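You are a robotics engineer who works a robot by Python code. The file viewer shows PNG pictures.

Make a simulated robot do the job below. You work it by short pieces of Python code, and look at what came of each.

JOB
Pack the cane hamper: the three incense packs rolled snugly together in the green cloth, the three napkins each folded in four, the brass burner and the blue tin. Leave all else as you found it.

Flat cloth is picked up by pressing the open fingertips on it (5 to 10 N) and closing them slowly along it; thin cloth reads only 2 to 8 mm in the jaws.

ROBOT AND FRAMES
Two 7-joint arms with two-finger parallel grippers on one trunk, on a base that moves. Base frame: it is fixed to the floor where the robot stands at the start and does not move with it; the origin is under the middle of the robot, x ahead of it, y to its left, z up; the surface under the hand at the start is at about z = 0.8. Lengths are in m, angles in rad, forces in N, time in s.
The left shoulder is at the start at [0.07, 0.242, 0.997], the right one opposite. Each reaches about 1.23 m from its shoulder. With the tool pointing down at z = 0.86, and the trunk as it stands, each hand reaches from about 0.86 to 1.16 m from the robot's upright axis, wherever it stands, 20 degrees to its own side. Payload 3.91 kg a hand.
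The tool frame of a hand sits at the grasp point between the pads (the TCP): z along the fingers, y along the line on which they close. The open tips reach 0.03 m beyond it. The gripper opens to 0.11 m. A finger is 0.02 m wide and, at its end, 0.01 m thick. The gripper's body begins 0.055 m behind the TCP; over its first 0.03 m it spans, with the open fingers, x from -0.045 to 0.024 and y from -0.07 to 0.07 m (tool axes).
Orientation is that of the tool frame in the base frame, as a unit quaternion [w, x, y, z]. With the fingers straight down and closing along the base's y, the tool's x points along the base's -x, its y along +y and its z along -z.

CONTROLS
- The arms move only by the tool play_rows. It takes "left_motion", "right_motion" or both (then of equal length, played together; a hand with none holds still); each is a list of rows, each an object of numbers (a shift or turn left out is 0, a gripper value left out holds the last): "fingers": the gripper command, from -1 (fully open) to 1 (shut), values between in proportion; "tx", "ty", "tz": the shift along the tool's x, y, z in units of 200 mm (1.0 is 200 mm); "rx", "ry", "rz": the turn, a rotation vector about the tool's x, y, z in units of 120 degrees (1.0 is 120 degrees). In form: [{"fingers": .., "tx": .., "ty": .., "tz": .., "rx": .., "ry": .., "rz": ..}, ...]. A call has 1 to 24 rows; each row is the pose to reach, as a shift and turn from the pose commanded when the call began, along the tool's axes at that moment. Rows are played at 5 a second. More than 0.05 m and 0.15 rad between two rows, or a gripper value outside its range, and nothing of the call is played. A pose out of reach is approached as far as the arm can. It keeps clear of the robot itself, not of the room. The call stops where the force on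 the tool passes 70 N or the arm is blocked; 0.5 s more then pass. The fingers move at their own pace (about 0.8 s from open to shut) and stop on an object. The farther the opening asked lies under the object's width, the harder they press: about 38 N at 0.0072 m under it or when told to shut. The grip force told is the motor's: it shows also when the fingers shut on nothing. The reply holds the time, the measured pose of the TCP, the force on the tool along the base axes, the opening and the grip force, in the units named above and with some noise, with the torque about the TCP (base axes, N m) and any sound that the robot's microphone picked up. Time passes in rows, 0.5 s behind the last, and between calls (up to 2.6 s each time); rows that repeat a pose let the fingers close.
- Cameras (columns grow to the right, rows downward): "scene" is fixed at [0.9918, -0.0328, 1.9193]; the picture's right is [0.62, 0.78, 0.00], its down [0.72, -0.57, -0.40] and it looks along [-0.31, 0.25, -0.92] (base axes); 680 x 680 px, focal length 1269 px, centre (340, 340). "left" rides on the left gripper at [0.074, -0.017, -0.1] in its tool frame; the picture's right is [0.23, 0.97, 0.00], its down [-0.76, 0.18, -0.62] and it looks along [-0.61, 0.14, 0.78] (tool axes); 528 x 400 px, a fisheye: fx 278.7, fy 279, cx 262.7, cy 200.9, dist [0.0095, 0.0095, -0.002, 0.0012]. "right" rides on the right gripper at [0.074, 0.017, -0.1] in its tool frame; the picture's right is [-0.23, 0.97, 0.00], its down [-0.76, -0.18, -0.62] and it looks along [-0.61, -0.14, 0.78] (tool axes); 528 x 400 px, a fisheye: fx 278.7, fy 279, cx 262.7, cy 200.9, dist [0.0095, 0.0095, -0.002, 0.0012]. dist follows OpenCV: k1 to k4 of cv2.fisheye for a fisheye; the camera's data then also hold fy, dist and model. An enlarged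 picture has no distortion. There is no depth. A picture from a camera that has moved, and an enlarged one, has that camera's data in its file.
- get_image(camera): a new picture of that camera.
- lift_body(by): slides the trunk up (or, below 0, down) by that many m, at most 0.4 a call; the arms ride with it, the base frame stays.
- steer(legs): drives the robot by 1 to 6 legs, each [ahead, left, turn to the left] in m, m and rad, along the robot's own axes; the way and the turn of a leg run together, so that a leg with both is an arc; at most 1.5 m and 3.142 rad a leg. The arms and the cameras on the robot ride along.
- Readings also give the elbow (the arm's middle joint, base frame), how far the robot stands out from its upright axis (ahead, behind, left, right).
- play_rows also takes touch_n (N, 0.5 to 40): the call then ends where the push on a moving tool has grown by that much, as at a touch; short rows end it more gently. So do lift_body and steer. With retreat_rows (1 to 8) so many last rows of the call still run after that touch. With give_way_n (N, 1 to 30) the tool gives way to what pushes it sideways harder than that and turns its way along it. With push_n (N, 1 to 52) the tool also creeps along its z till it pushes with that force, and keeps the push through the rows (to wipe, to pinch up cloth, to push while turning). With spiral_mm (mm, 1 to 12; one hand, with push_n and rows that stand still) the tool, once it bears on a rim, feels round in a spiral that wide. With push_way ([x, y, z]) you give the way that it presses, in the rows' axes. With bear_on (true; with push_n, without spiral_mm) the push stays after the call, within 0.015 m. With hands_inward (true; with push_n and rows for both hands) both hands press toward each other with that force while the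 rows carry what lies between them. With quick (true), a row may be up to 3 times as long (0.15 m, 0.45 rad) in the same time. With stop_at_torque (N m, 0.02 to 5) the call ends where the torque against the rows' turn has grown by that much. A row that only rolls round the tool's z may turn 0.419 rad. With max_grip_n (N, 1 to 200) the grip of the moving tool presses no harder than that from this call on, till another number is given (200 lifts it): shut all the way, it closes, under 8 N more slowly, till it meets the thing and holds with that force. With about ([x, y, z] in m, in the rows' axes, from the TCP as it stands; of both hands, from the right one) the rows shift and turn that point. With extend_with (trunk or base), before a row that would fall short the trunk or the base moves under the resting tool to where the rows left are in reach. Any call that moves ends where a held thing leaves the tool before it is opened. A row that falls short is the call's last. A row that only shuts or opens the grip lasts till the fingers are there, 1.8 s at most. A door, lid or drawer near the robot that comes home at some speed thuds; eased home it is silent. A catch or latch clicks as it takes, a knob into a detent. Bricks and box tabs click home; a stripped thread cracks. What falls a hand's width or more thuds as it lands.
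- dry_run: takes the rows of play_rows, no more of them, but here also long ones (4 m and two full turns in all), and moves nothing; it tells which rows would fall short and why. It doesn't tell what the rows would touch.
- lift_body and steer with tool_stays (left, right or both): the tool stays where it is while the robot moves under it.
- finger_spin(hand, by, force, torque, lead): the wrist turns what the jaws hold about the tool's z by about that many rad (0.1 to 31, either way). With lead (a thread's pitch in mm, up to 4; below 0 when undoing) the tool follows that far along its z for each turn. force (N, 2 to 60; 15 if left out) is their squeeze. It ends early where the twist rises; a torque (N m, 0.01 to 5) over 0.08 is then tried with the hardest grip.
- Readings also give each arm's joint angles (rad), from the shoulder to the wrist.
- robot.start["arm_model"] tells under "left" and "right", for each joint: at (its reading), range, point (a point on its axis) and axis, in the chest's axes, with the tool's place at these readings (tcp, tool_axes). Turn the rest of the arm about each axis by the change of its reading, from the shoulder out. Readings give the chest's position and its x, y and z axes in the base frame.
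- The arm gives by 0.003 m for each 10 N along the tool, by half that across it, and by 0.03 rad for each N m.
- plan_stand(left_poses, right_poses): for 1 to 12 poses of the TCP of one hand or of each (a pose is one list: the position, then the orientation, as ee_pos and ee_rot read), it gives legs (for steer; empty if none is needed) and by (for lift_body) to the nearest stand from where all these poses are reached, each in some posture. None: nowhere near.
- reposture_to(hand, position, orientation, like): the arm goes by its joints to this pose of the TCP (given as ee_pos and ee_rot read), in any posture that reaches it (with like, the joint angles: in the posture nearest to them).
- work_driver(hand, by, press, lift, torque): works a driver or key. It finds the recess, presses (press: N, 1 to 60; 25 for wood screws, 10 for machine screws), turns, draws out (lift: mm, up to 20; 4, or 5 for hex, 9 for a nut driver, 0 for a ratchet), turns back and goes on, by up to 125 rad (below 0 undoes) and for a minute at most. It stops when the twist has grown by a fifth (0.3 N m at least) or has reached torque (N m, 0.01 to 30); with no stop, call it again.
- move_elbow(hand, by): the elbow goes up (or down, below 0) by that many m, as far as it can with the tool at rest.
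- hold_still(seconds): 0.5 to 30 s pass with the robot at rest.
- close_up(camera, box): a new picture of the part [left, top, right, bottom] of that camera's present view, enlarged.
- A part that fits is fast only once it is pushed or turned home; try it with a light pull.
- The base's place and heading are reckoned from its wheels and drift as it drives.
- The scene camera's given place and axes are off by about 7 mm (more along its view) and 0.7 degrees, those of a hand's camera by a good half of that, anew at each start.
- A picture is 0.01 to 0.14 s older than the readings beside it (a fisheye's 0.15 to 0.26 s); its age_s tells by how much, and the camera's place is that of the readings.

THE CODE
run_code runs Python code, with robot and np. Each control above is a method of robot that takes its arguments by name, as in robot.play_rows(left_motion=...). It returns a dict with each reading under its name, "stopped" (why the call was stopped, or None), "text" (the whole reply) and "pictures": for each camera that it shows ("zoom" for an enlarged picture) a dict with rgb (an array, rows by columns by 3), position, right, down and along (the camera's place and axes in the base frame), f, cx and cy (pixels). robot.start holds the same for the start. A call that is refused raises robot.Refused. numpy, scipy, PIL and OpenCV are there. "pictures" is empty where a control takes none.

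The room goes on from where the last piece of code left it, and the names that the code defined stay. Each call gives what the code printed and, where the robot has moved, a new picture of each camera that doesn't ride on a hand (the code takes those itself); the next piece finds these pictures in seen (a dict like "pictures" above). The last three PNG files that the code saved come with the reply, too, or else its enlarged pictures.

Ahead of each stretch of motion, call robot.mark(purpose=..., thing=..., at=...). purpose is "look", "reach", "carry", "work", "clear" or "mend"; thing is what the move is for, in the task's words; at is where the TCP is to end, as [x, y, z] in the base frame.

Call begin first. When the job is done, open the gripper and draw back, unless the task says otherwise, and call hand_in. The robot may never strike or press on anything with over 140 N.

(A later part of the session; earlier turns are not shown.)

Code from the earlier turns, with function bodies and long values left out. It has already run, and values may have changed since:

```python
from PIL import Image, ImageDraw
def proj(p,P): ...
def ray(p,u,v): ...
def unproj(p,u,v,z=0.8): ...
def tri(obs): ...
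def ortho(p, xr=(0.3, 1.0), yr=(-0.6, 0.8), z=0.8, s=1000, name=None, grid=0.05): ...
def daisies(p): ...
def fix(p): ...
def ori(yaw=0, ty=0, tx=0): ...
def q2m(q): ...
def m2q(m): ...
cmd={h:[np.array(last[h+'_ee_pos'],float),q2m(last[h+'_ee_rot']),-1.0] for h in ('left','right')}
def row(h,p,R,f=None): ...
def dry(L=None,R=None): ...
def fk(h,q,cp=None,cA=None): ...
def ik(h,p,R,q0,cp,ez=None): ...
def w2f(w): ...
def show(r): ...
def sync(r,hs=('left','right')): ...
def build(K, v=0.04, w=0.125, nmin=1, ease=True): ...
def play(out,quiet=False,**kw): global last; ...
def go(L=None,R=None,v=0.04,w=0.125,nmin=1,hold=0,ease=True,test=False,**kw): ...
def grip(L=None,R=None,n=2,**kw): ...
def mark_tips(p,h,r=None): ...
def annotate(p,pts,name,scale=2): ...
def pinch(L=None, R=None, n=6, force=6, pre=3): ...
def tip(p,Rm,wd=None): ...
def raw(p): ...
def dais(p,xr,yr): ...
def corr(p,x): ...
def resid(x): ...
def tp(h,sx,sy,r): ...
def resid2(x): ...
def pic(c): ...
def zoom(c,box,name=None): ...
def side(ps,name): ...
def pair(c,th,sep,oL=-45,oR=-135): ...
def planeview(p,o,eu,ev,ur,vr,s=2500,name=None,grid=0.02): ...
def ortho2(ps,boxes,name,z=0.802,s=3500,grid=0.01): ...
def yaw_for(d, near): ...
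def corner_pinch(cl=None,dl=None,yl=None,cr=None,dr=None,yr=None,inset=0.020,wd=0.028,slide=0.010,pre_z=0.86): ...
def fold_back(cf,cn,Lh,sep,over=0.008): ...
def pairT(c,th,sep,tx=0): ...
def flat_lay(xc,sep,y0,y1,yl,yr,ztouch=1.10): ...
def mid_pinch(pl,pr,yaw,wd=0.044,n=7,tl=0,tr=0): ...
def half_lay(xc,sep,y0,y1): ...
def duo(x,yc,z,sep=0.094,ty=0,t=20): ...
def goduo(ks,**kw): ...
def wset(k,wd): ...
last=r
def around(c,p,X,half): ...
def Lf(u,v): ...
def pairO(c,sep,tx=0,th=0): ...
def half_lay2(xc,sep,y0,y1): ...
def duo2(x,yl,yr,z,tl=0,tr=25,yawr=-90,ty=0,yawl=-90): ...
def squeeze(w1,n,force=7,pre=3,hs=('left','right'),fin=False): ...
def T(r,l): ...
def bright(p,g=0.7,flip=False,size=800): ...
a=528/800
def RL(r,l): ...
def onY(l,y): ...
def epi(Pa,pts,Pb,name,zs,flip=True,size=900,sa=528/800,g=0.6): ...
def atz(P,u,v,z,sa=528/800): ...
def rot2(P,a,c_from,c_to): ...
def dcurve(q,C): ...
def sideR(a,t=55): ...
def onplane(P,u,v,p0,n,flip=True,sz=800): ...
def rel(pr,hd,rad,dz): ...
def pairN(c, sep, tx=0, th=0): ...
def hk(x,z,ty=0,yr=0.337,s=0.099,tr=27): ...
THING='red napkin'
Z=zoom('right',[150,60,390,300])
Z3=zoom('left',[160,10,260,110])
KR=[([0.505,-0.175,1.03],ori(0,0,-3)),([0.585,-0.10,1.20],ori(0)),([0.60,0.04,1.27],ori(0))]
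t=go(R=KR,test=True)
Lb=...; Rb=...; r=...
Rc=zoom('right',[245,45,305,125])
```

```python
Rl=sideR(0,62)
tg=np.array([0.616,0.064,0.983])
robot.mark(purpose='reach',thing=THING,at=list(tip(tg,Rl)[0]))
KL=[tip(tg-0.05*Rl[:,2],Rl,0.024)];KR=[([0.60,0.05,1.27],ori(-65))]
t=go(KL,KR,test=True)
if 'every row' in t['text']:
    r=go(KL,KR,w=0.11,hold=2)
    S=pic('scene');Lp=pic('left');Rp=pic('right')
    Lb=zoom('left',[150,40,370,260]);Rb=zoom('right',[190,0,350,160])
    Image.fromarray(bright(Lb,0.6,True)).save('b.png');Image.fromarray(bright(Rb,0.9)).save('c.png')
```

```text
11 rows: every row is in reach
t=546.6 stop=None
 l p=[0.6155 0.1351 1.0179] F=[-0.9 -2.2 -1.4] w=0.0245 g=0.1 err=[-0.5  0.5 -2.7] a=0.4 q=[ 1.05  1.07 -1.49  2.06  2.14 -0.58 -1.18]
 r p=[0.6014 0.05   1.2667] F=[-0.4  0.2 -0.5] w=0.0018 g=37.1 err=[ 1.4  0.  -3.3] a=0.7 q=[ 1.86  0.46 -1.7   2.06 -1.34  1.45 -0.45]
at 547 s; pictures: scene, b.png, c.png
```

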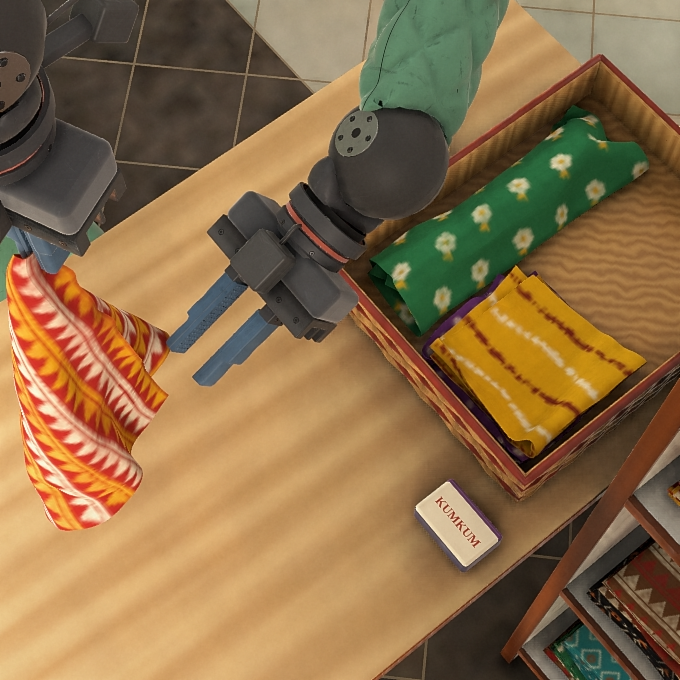

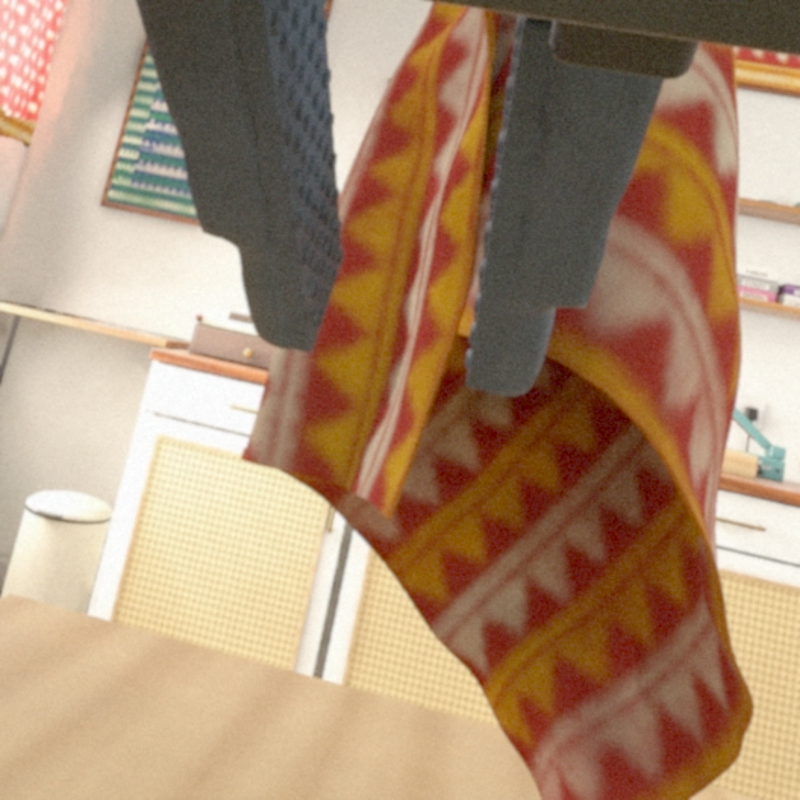

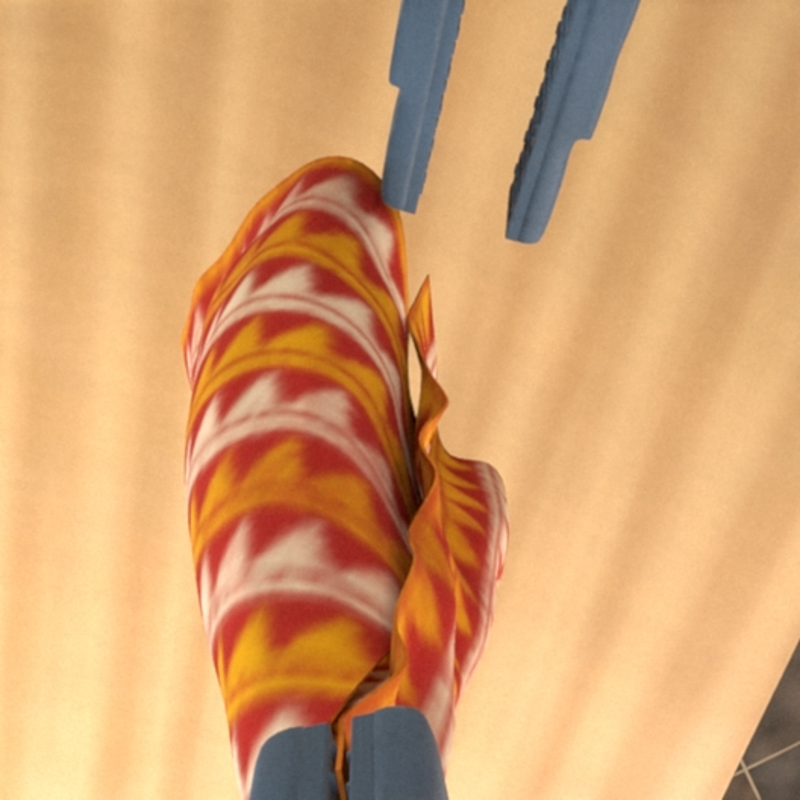

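```python
C,e=RL((429,275),(395,520));print(C,e,tri([(S,167,395),(Lb,528-395*a,528-520*a)]))
tg=np.array([C[0]+0.002,C[1]-0.020,C[2]+0.014]);print(tg)
r=go(L=[tip(tg,Rl,0.022)],v=0.014)
Lb=zoom('left',[150,40,370,260]);Rb=zoom('right',[190,0,350,160])
Image.fromarray(bright(Lb,0.6,True)).save('b.png');Image.fromarray(bright(Rb,0.9)).save('c.png')
```

```text
[0.6123 0.0868 0.9679] [0.002 0.002] (array([0.6111, 0.0849, 0.9671]), [0.0007037389820147736, 0.0007037389820147964])
[0.6143 0.0668 0.9819]
t=548.6 stop=None
 l p=[0.6138 0.0939 0.9931] F=[-0.8 -2.2 -1.4] w=0.0215 g=0.0 err=[-0.5  0.6 -2.9] a=0.4 q=[ 1.03  0.99 -1.52  2.04  2.06 -0.52 -1.11]
 r p=[0.6016 0.05   1.2666] F=[-0.2  0.1 -0.5] w=0.0018 g=37.9 err=[ 1.6  0.  -3.4] a=0.7 q=[ 1.86  0.46 -1.7   2.06 -1.34  1.45 -0.45]
at 550 s; pictures: scene, b.png, c.png
```

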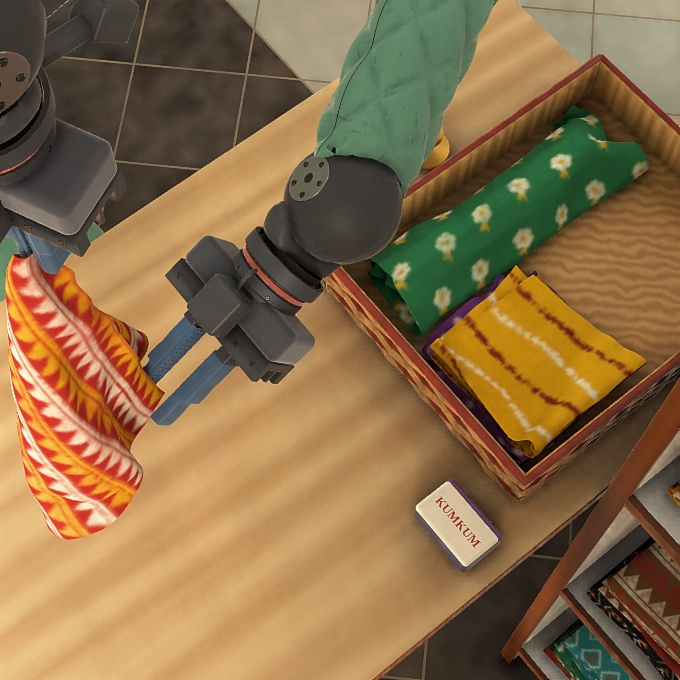

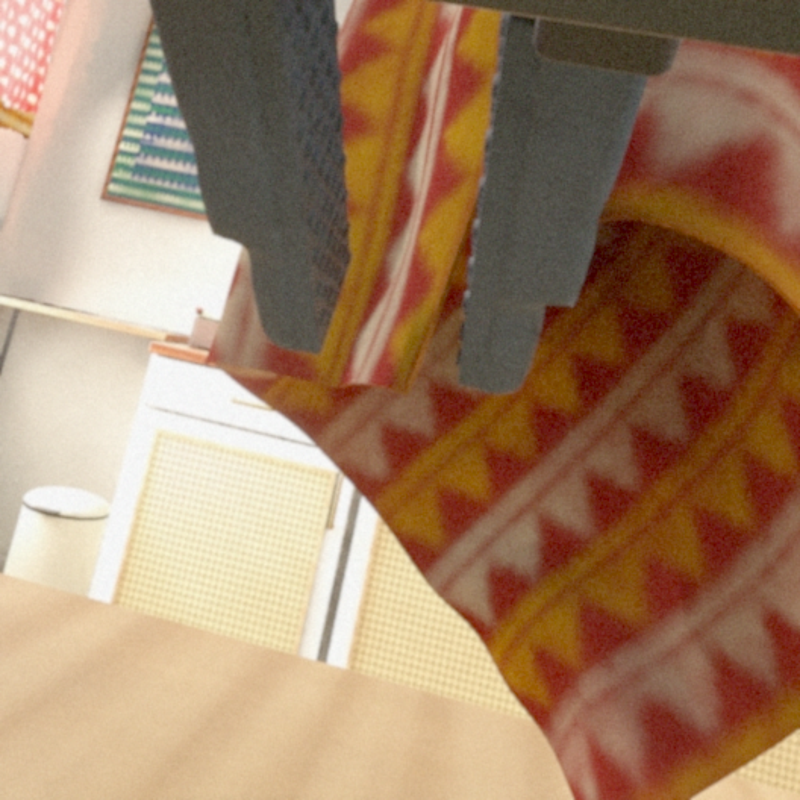

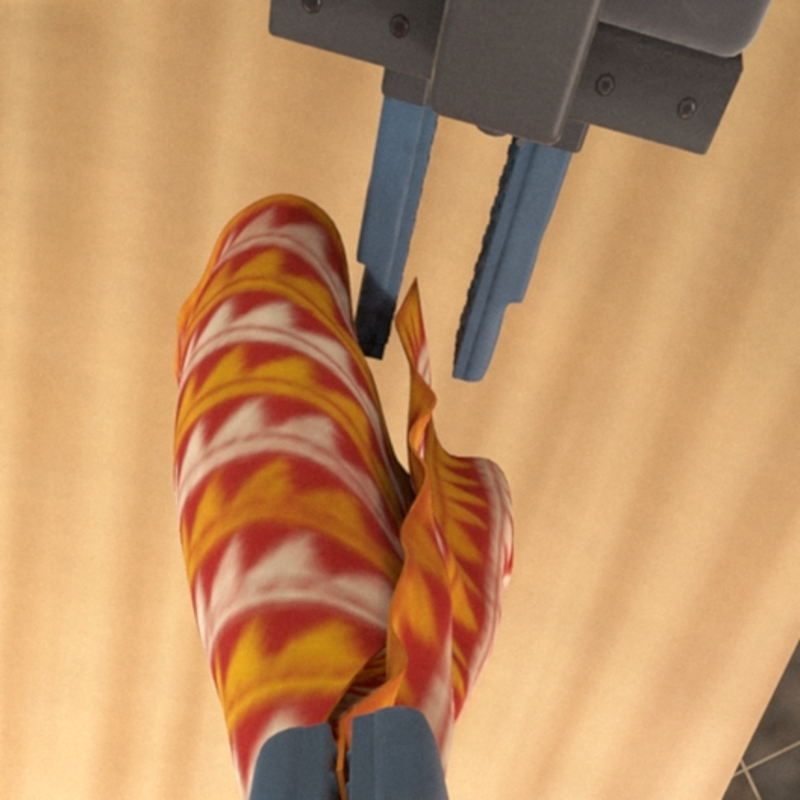

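```python
go(L=[tip(tg+[0,-0.003,0.001],Rl,0.0)],v=0.002,hold=2,quiet=True)
r=last;show(r)
if r['left_width']>0.001 and r['left_gripper_force']>20:
    TR=[(0.57,0.07,1.24),(0.51,0.14,1.205),(0.467,0.225,1.135)]
    KR=[tip(TR[0],ori(-95)),tip(TR[1],ori(-135)),tip(TR[2],ori(-172))]
    KL=[tip(rel(TR[0],42,0.13,0.205),sideR(-28,45)),tip(rel(TR[1],15,0.215,0.10),sideR(-65,18)),tip(rel(TR[2],0,0.253,0),ori(-180))]
    robot.mark(purpose='work',thing=THING,at=list(KL[-1][0]))
    t=go(KL,KR,test=True)
    if 'every row' in t['text']:
        r=go(KL,KR,v=0.028,hold=1)
        S=pic('scene');Lp=pic('left');Rp=pic('right')
        side([Lp,Rp],'b.png')
```

```text
t=550.8 stop=None
 l p=[0.6135 0.0911 0.994 ] F=[-1.  -2.3 -1.3] w=0.0018 g=30.2 err=[-0.8  0.8 -3. ] a=0.5 q=[ 1.04  0.99 -1.53  2.04  2.07 -0.51 -1.12]
 r p=[0.6015 0.05   1.2666] F=[-0.4  0.2 -0.7] w=0.0018 g=38.2 err=[ 1.5  0.  -3.4] a=0.7 q=[ 1.86  0.46 -1.7   2.06 -1.34  1.45 -0.45]
18 rows: every row is in reach
t=555.3 stop=None
 l p=[0.7184 0.2248 1.161 ] F=[-5.9 -0.3 -0.5] w=0.0018 g=29.5 err=[-1.6 -0.2 -4. ] a=0.5 q=[ 1.56  0.9  -1.59  1.97  1.55 -1.56 -2.07]
 r p=[0.4694 0.2237 1.1622] F=[5.6 0.5 0.7] w=0.0018 g=38.0 err=[ 2.4 -1.3 -2.8] a=0.4 q=[ 1.92  0.03 -1.88  2.06 -1.39  1.16  1.79]
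at 557 s; pictures: scene, b.png
```

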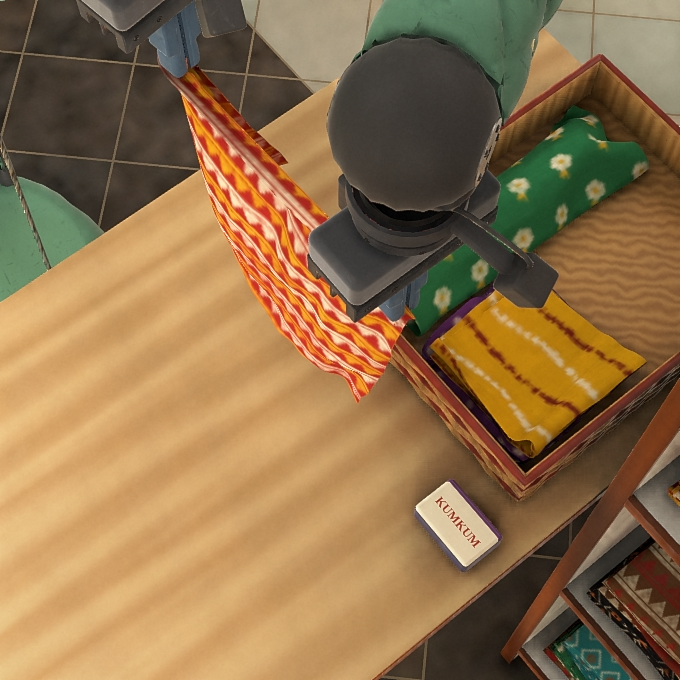

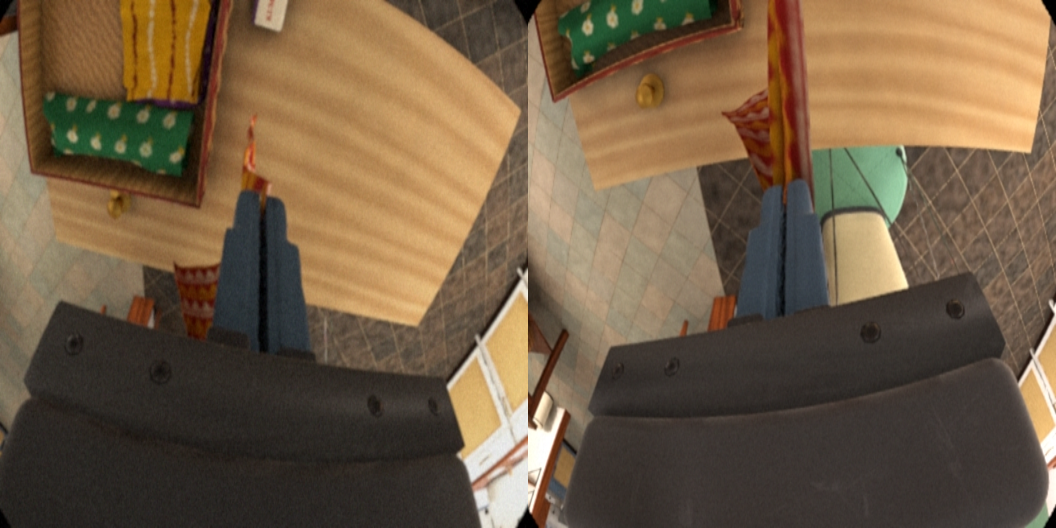

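```python
pts=[(0.215,1.13),(0.16,1.088),(0.0,0.967),(-0.135,0.87),(-0.165,0.847)]
KL=[([0.7155,y,z],ori(-180)) for y,z in pts];KR=[([0.4705,y,z],ori(-176)) for y,z in pts]
robot.mark(purpose='work',thing=THING,at=KL[-1][0])
t=go(KL,KR,test=True)
if 'every row' in t['text']:
    r=go(KL,KR,v=[0.015,0.02,0.026,0.026,0.015])
    S=pic('scene');Lp=pic('left');Rp=pic('right')
    side([Lp,Rp],'b.png')
    ortho2([S,Lp,Rp],[((0.40,0.80),(-0.22,0.16))]*3,'c.png',0.803,1300,0.05)
```

```text
14 rows: every row is in reach
t=563.2 stop=None
 l p=[ 0.7144 -0.1643  0.8443] F=[-1.7 -0.2 -0.1] w=0.0018 g=29.5 err=[-1.1  0.7 -2.7] a=0.3 q=[ 1.22  0.18 -1.75  1.46  1.23 -1.3  -1.77]
 r p=[ 0.47   -0.1657  0.8443] F=[2.1 0.3 0. ] w=0.0018 g=38.2 err=[-0.5 -0.7 -2.7] a=0.2 q=[ 1.37  0.79 -2.17  2.24 -2.2   1.12  1.58]
at 563 s; pictures: scene, b.png, c.png
```

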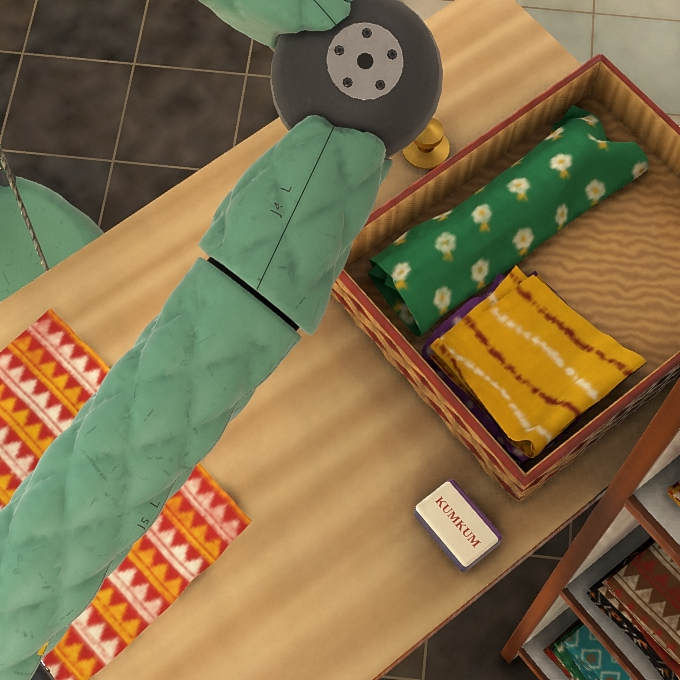

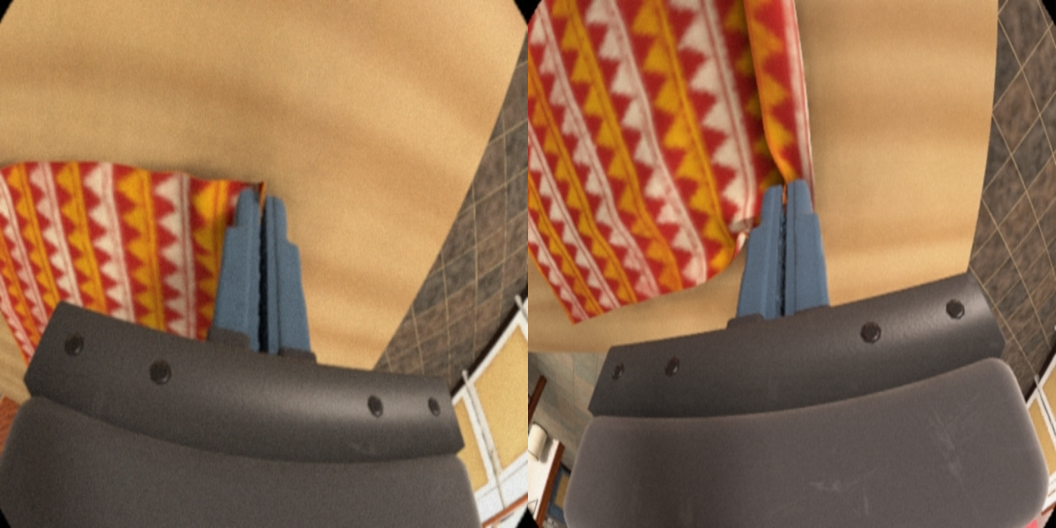

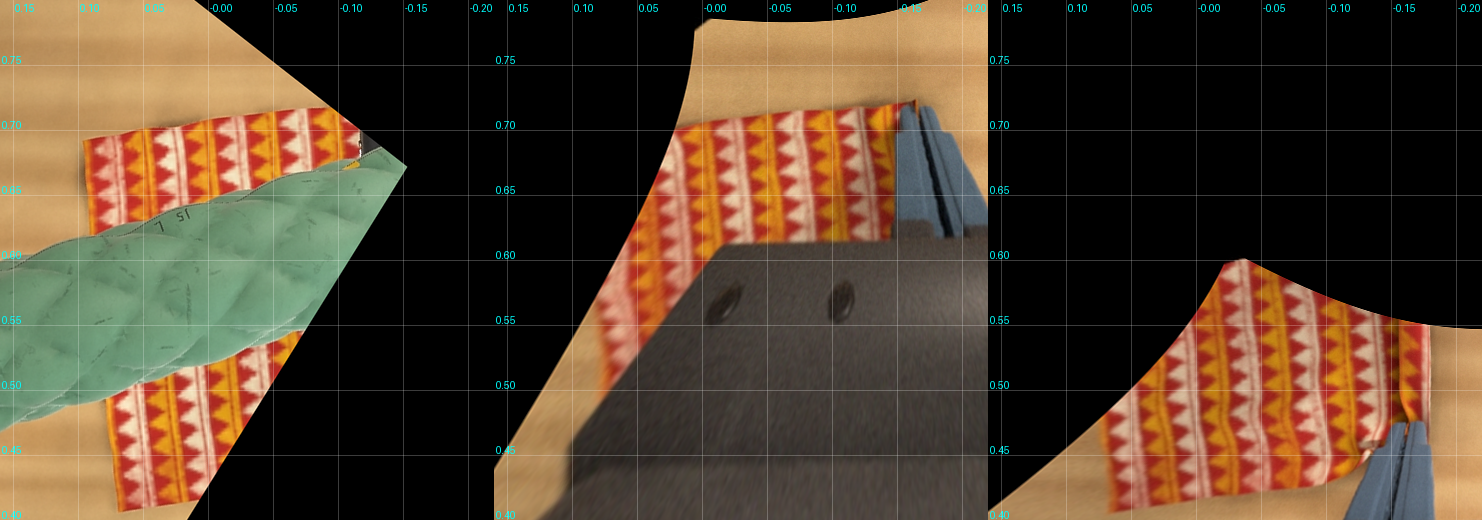

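```python
robot.mark(purpose='clear',thing=THING,at=[0.715,-0.20,0.87])
grip(0.016,0.016,n=2,quiet=True)
th=5.4
robot.mark(purpose='reach',thing=THING,at=[0.689,-0.049,0.8345])
KL=[([0.717,-0.19,0.853],ori(-180),0.018),([0.715,-0.20,0.895],ori(-179),0.03),([0.689,-0.049,0.885],ori(-180+th),0.044)]
KR=[([0.462,-0.195,0.853],ori(-176),0.018),([0.455,-0.205,0.895],ori(-176),0.03),([0.436,-0.073,0.885],ori(-180+th),0.044)]
t=go(KL,KR,test=True)
if 'every row' in t['text']:
    r=go(KL,KR,v=[0.014,0.022,0.03])
    S=pic('scene');Lp=pic('left');Rp=pic('right')
    side([Lp,Rp],'b.png')
    ortho2([S,Lp,Rp],[((0.38,0.76),(-0.25,0.13))]*3,'c.png',0.803,1400,0.05)
```

```text
9 rows: every row is in reach
t=567.7 stop=None
 l p=[ 0.6876 -0.0481  0.8828] F=[0.4 0.3 0. ] w=0.0428 g=0.0 err=[-1.4  0.9 -2.2] a=0.3 q=[ 1.25  0.4  -1.74  1.72  1.22 -1.33 -1.66]
 r p=[ 0.4354 -0.0731  0.883 ] F=[-0.6  0.6 -0.1] w=0.0428 g=0.0 err=[-0.6 -0.1 -2. ] a=0.6 q=[ 1.36  0.62 -2.1   2.3  -2.15  1.23  1.74]
at 568 s; pictures: scene, b.png, c.png
```

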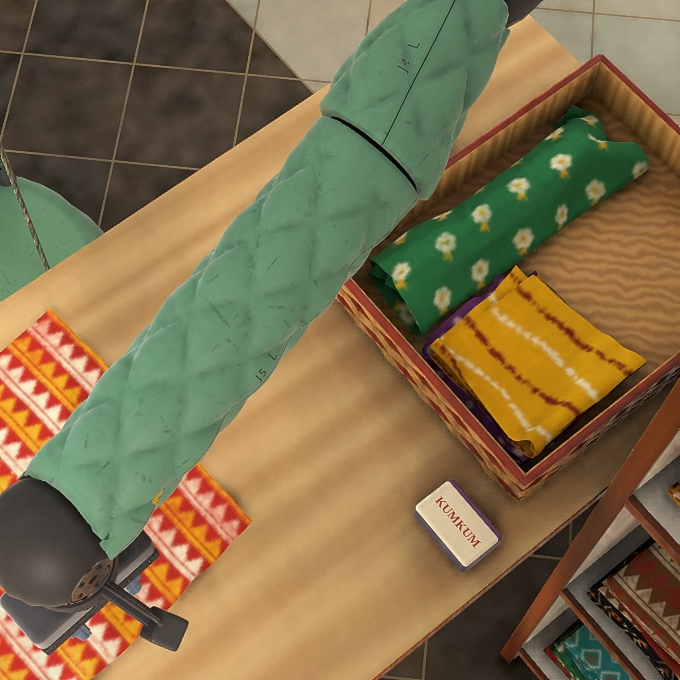

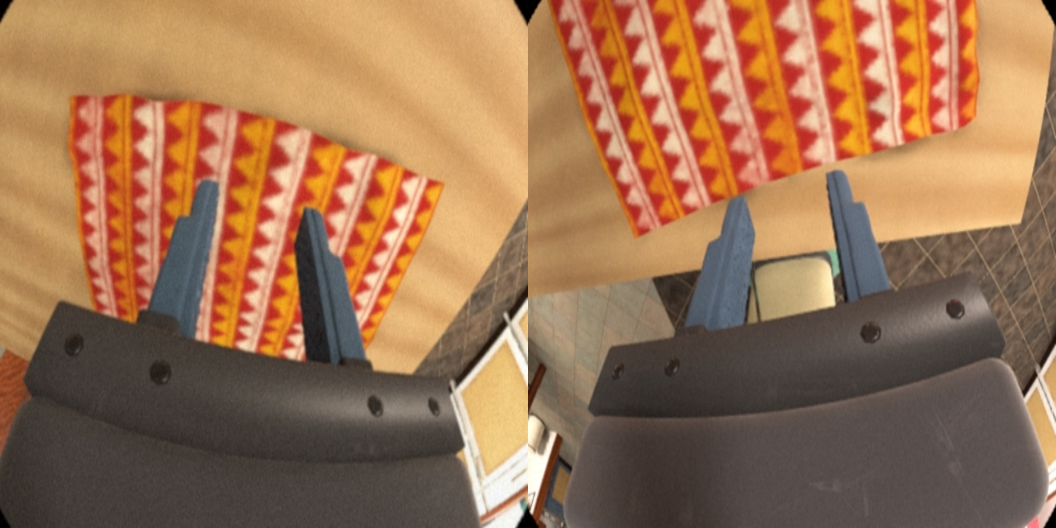

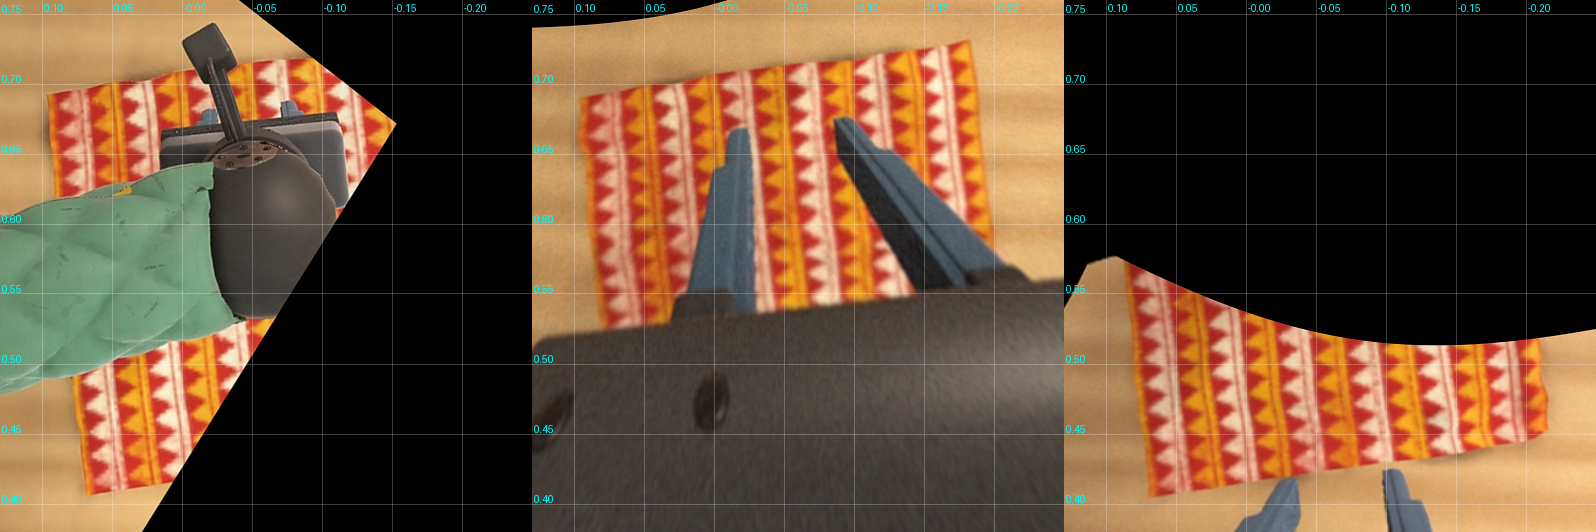

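```python
Ry=ori(-173)
go([([0.696,-0.0465,0.86],Ry,0.044),([0.696,-0.0465,0.836],None)],[([0.4435,-0.0705,0.86],Ry,0.044),([0.4435,-0.0705,0.836],None)],v=0.013,quiet=True)
robot.mark(purpose='work',thing=THING,at=[0.696,-0.046,0.832])
r=pinch([0,0,0],[0,0,0],n=7)
def pairF(c,sep,tx=0,th=0):   # left hand far, right hand near, both turned half round
    u=np.array([np.cos(np.radians(th)),np.sin(np.radians(th)),0]);c=np.array(c,float)
    return tip(c+u*sep/2,ori(th-180,0,tx)),tip(c-u*sep/2,ori(th-180,0,tx))
if min(r['left_width'],r['right_width'])>0.001 and min(r['left_gripper_force'],r['right_gripper_force'])>20:
    robot.mark(purpose='work',thing=THING,at=[0.72,0.19,1.0])
    r=goduo([pairF([0.5697,-0.058,0.83],0.2545,0,5.5),pairF([0.572,-0.05,0.925],0.257,0,5.5),pairF([0.582,0.01,0.98],0.258,0,3),pairF([0.594,0.19,0.978],0.258)],v=[0.012,0.025,0.025,0.028])
Lp=pic('left');Rp=pic('right')
side([Lp,Rp],'b.png')
```

```text
t=573.0 stop=None
 l p=[ 0.6952 -0.0469  0.8317] F=[-0.8  0.4  6.3] w=0.002 g=37.8 err=[-0.8 -0.4 -4.3] a=0.2 q=[ 1.2   0.38 -1.76  1.64  1.18 -1.28 -1.67]
 r p=[ 0.4435 -0.0711  0.8311] F=[-1.2 -0.5  6.6] w=0.002 g=37.8 err=[ 0.  -0.6 -4.9] a=0.5 q=[ 1.3   0.59 -2.13  2.21 -2.21  1.18  1.69]
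t=577.8 stop=None
 l p=[0.7228 0.1918 1.0061] F=[ 0.1  0.  -0.1] w=0.002 g=37.5 err=[-0.2  1.8 -1.9] a=0.5 q=[ 1.38  0.81 -1.67  1.9   1.36 -1.4  -2.02]
 r p=[0.4631 0.191  1.0054] F=[-0.1  0.   0. ] w=0.002 g=38.0 err=[-1.9  1.  -2.6] a=0.4 q=[ 1.45  0.13 -1.83  2.06 -1.83  1.38  1.96]
at 579 s; pictures: scene, b.png
```

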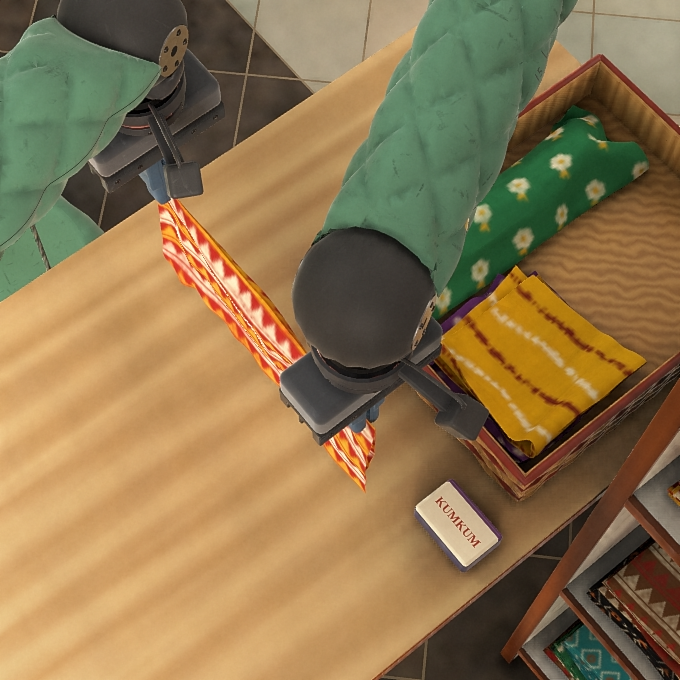

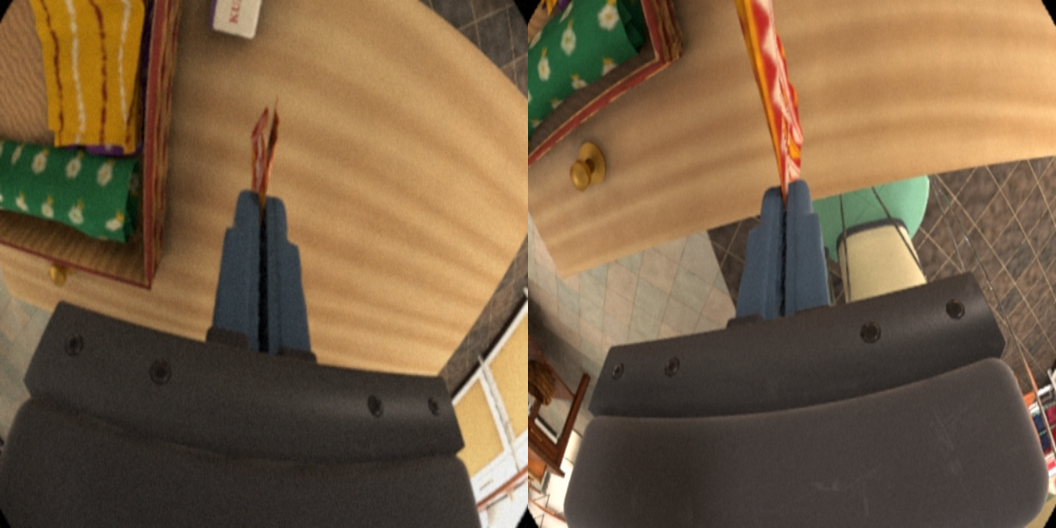

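```python
sp=0.259
ks=[pairF([0.594,0.19,0.952],sp),pairF([0.594,0.125,0.903],sp,4),pairF([0.594,0.065,0.855],sp,10),pairF([0.594,0.022,0.825],sp,15),pairF([0.594,0.008,0.814],sp,15)]
robot.mark(purpose='work',thing=THING,at=list(ks[-1][0][0]))
r=goduo(ks,v=[0.015,0.02,0.022,0.02,0.01],quiet=True)
robot.mark(purpose='clear',thing=THING,at=list(ks[-1][0][0]+[0,-0.01,0.05]))
grip(0.016,0.016,n=2,quiet=True)
r=goduo([wset(pairF([0.594,0.0,0.868],sp,10),0.03)],v=0.02)
S=pic('scene');Lp=pic('left');Rp=pic('right')
side([Lp,Rp],'b.png')
ortho2([S,Lp,Rp],[((0.42,0.78),(-0.07,0.2))]*3,'c.png',0.803,1700,0.05)
```

```text
t=585.2 stop=None
 l p=[ 0.7238 -0.0038  0.8958] F=[0.4 0.5 0.2] w=0.0307 g=0.0 err=[ 0.3  1.4 -1.7] a=0.4 q=[ 1.29  0.4  -1.75  1.66  1.23 -1.48 -1.81]
 r p=[ 0.4641 -0.0048  0.8959] F=[-0.3  0.3  0. ] w=0.031 g=0.1 err=[-0.4  0.4 -1.6] a=0.3 q=[ 1.35  0.56 -2.02  2.24 -2.15  1.1   1.83]
at 585 s; pictures: scene, b.png, c.png
```

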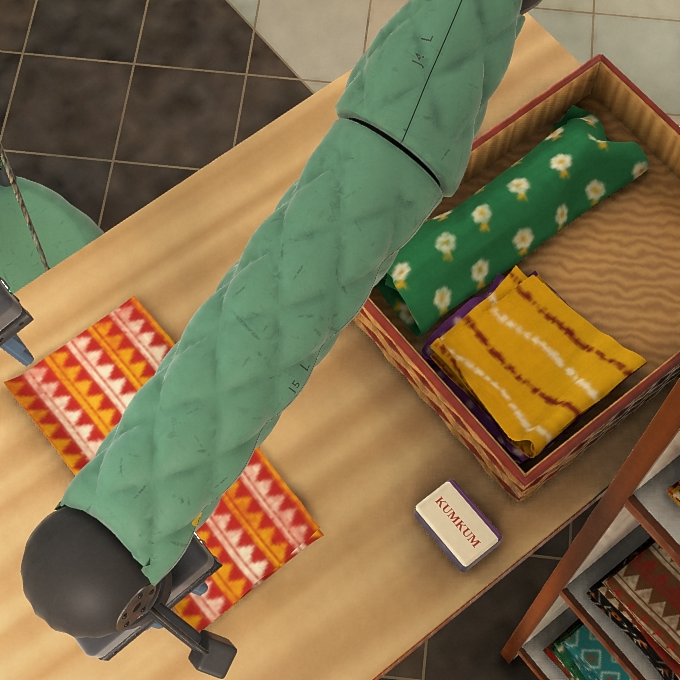

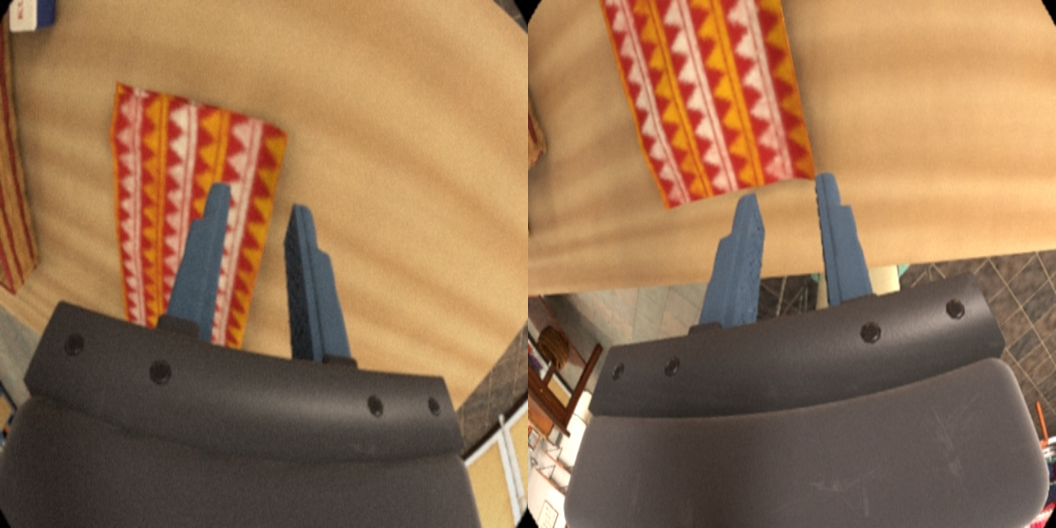

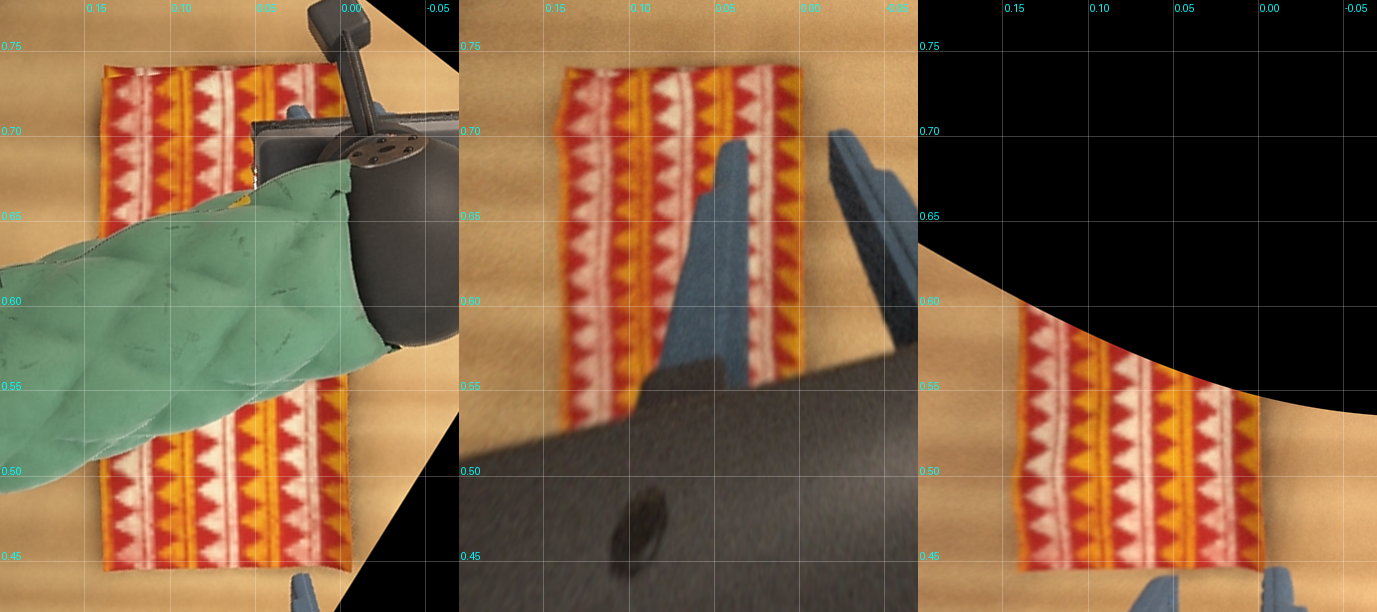

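```python
xc=0.593
mid=(tip([0.67,0.115,0.88],ori(-135),0.06),tip([0.515,0.0,0.88],ori(-135,0,22),0.06))
ks=[mid,wset(duo2(xc,0.120,0.019,0.84,0,27,-90),0.074),(tip([xc,0.120,0.8075],ori(-90)),tip([xc,0.017,0.812],ori(-90,0,27)))]
robot.mark(purpose='reach',thing=THING,at=[xc,0.120,0.8345])
t=goduo(ks,test=True)
if 'every row' in t['text']:
    r=goduo(ks,v=[0.03,0.03,0.012],quiet=True)
    robot.mark(purpose='work',thing=THING,at=[xc,0.120,0.832])
    r=squeeze(0.003,10)
    S=pic('scene');Lp=pic('left');Rp=pic('right')
    side([Lp,Rp],'b.png')
    Z1=zoom('left',[160,110,360,280]);Image.fromarray(bright(Z1,0.9)).save('a.png')
```

```text
15 rows: every row is in reach
t=593.1 stop=None
 l p=[0.5923 0.1202 0.8324] F=[0.6 0.2 6.5] w=0.0032 g=8.7 err=[-0.7  0.2 -5.1] a=0.2 q=[ 1.01  0.74 -1.61  1.98  1.   -1.36 -0.26]
 r p=[0.5924 0.0065 0.8324] F=[-0.4 -0.5  8.9] w=0.0035 g=13.5 err=[-0.6  3.1 -6.3] a=0.1 q=[ 1.44  0.53 -2.19  1.93 -1.97  0.52 -0.02]
at 593 s; pictures: scene, b.png, a.png
```

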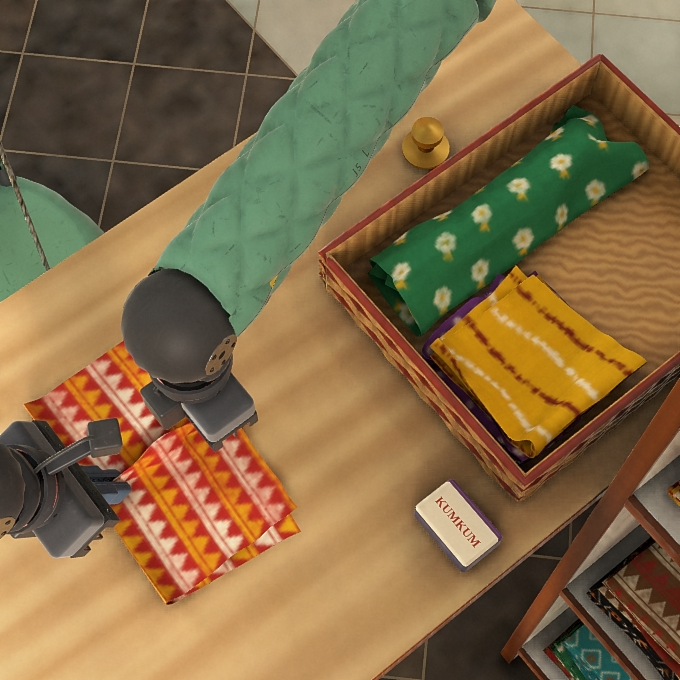

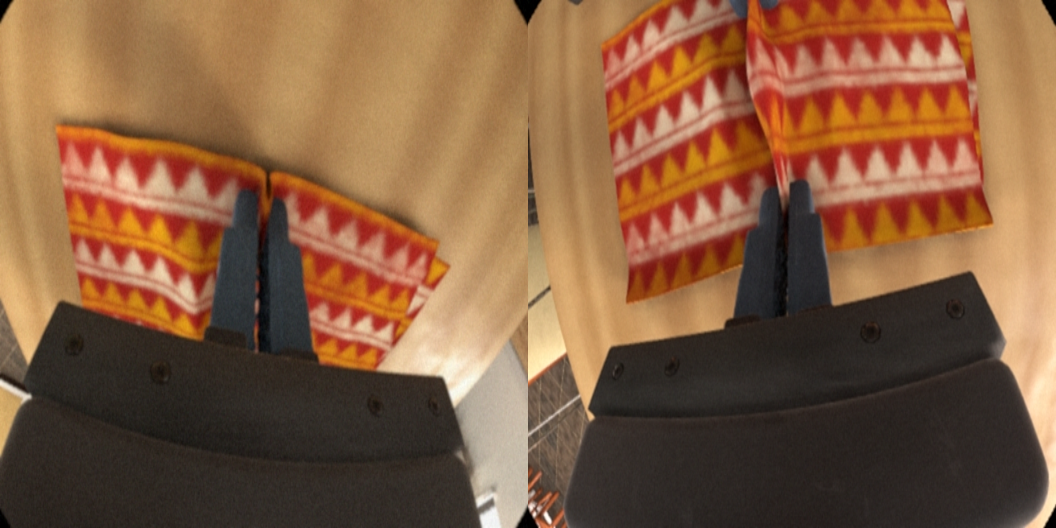

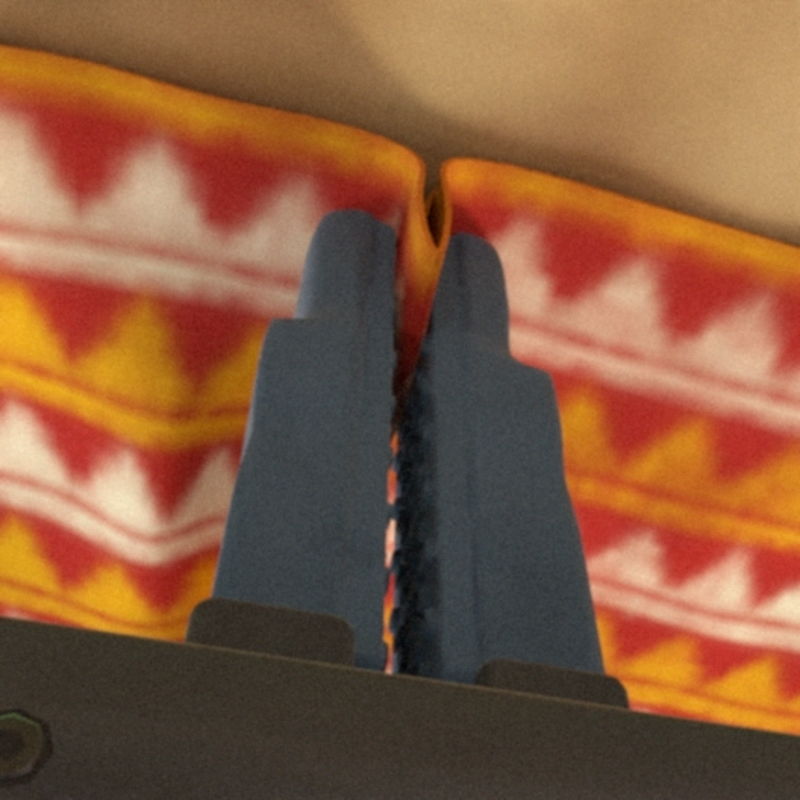

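```python
pl=cmd['left'][0]+0.03*cmd['left'][1][:,2];pr=cmd['right'][0]+0.03*cmd['right'][1][:,2];print(pl,pr)
robot.mark(purpose='carry',thing=THING,at=[0.775,0.436,0.88])
r=goduo([(tip([xc,0.120,0.85],ori(-90)),tip([xc,0.0205,0.851],ori(-90,0,27)))],v=0.012)
S=pic('scene');Lp=pic('left');Rp=pic('right')
side([Lp,Rp],'b.png')
Z1=zoom('left',[130,60,400,300]);Image.fromarray(bright(Z1,0.9)).save('a.png')
```

```text
[0.5923 0.1201 0.8024] [0.5923 0.0201 0.8056]
t=594.6 stop=None
 l p=[0.5928 0.1205 0.8771] F=[0.4 0.1 0.1] w=0.0032 g=8.5 err=[-0.2  0.5 -2.9] a=0.2 q=[ 1.04  0.76 -1.58  2.04  1.05 -1.42 -0.24]
 r p=[0.5927 0.007  0.8752] F=[-0.6  0.2 -0.2] w=0.0035 g=13.3 err=[-0.3  0.1 -2.5] a=0.3 q=[ 1.5   0.55 -2.17  1.99 -1.93  0.56 -0.02]
at 595 s; pictures: scene, b.png, a.png
```

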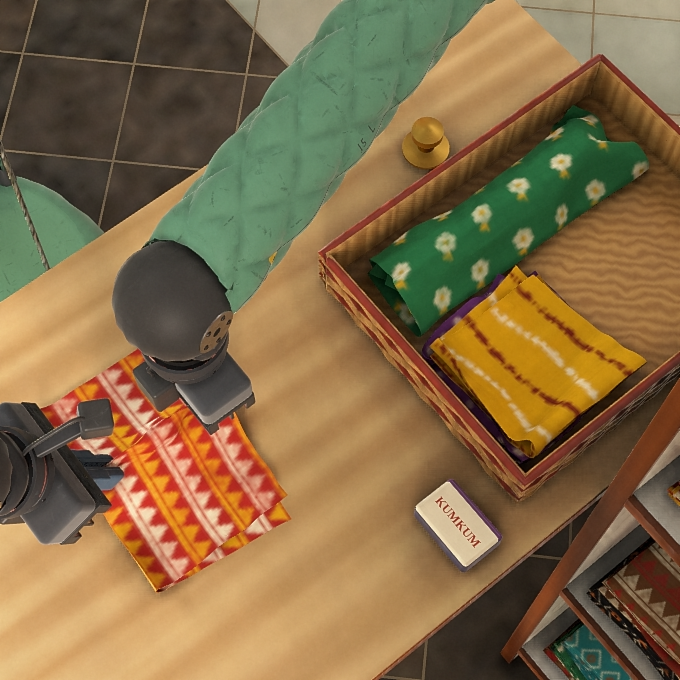

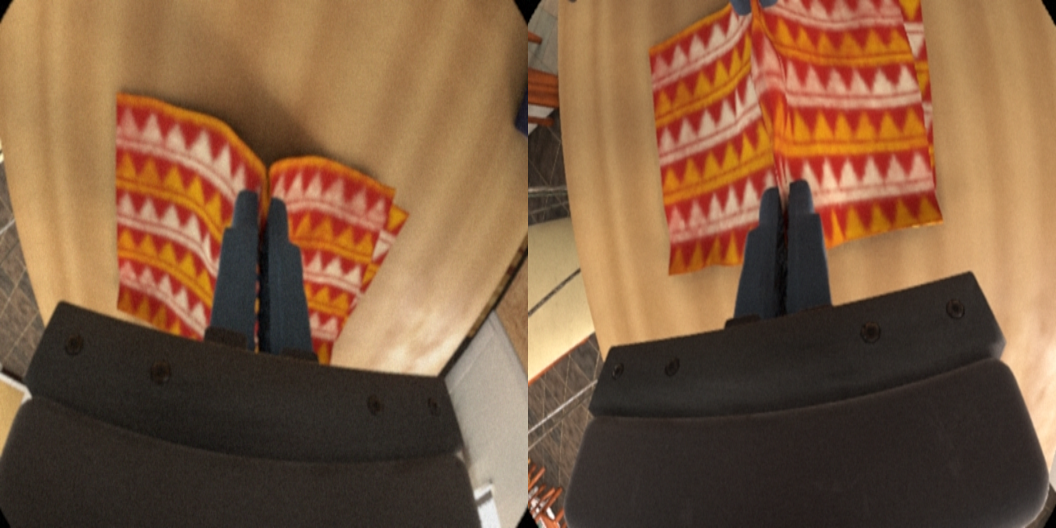

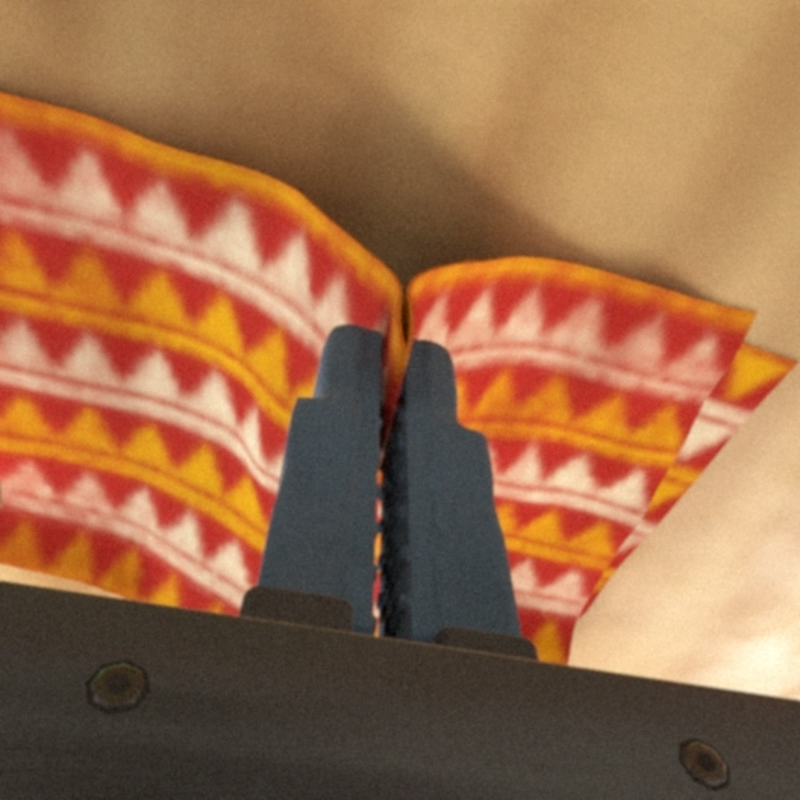

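```python
def hk(x,z,ty=0,yr=0.337,s=0.0995,tr=27): return duo2(x,yr+s,yr,z,0,tr,-90,ty)
r=goduo([hk(0.592,0.935,0,0.022),hk(0.587,0.995,-2,0.055),hk(0.565,1.005,-3,0.235),hk(0.548,0.995,-3)],v=[0.02,0.025,0.035,0.028])
S=pic('scene');Lp=pic('left');Rp=pic('right')
side([Lp,Rp],'b.png')
Z1=zoom('left',[200,70,460,330]);Image.fromarray(bright(Z1,0.9)).save('a.png')
Sz=zoom('scene',[410,250,660,500]);Image.fromarray(bright(Sz,0.9)).save('c.png')
```

```text
t=599.2 stop=None
 l p=[0.5472 0.437  1.0236] F=[ 0.6  0.  -0.2] w=0.0032 g=8.5 err=[ 0.8  0.5 -1.4] a=0.5 q=[ 1.17  1.42 -1.49  2.24  1.27 -1.34 -0.71]
 r p=[0.5461 0.325  1.0196] F=[-0.1 -0.1 -0.3] w=0.0035 g=13.5 err=[-0.3  1.6 -2.1] a=0.1 q=[ 1.6   0.03 -1.95  1.86 -1.91  0.77  0.42]
at 600 s; pictures: scene, b.png, a.png, c.png
```

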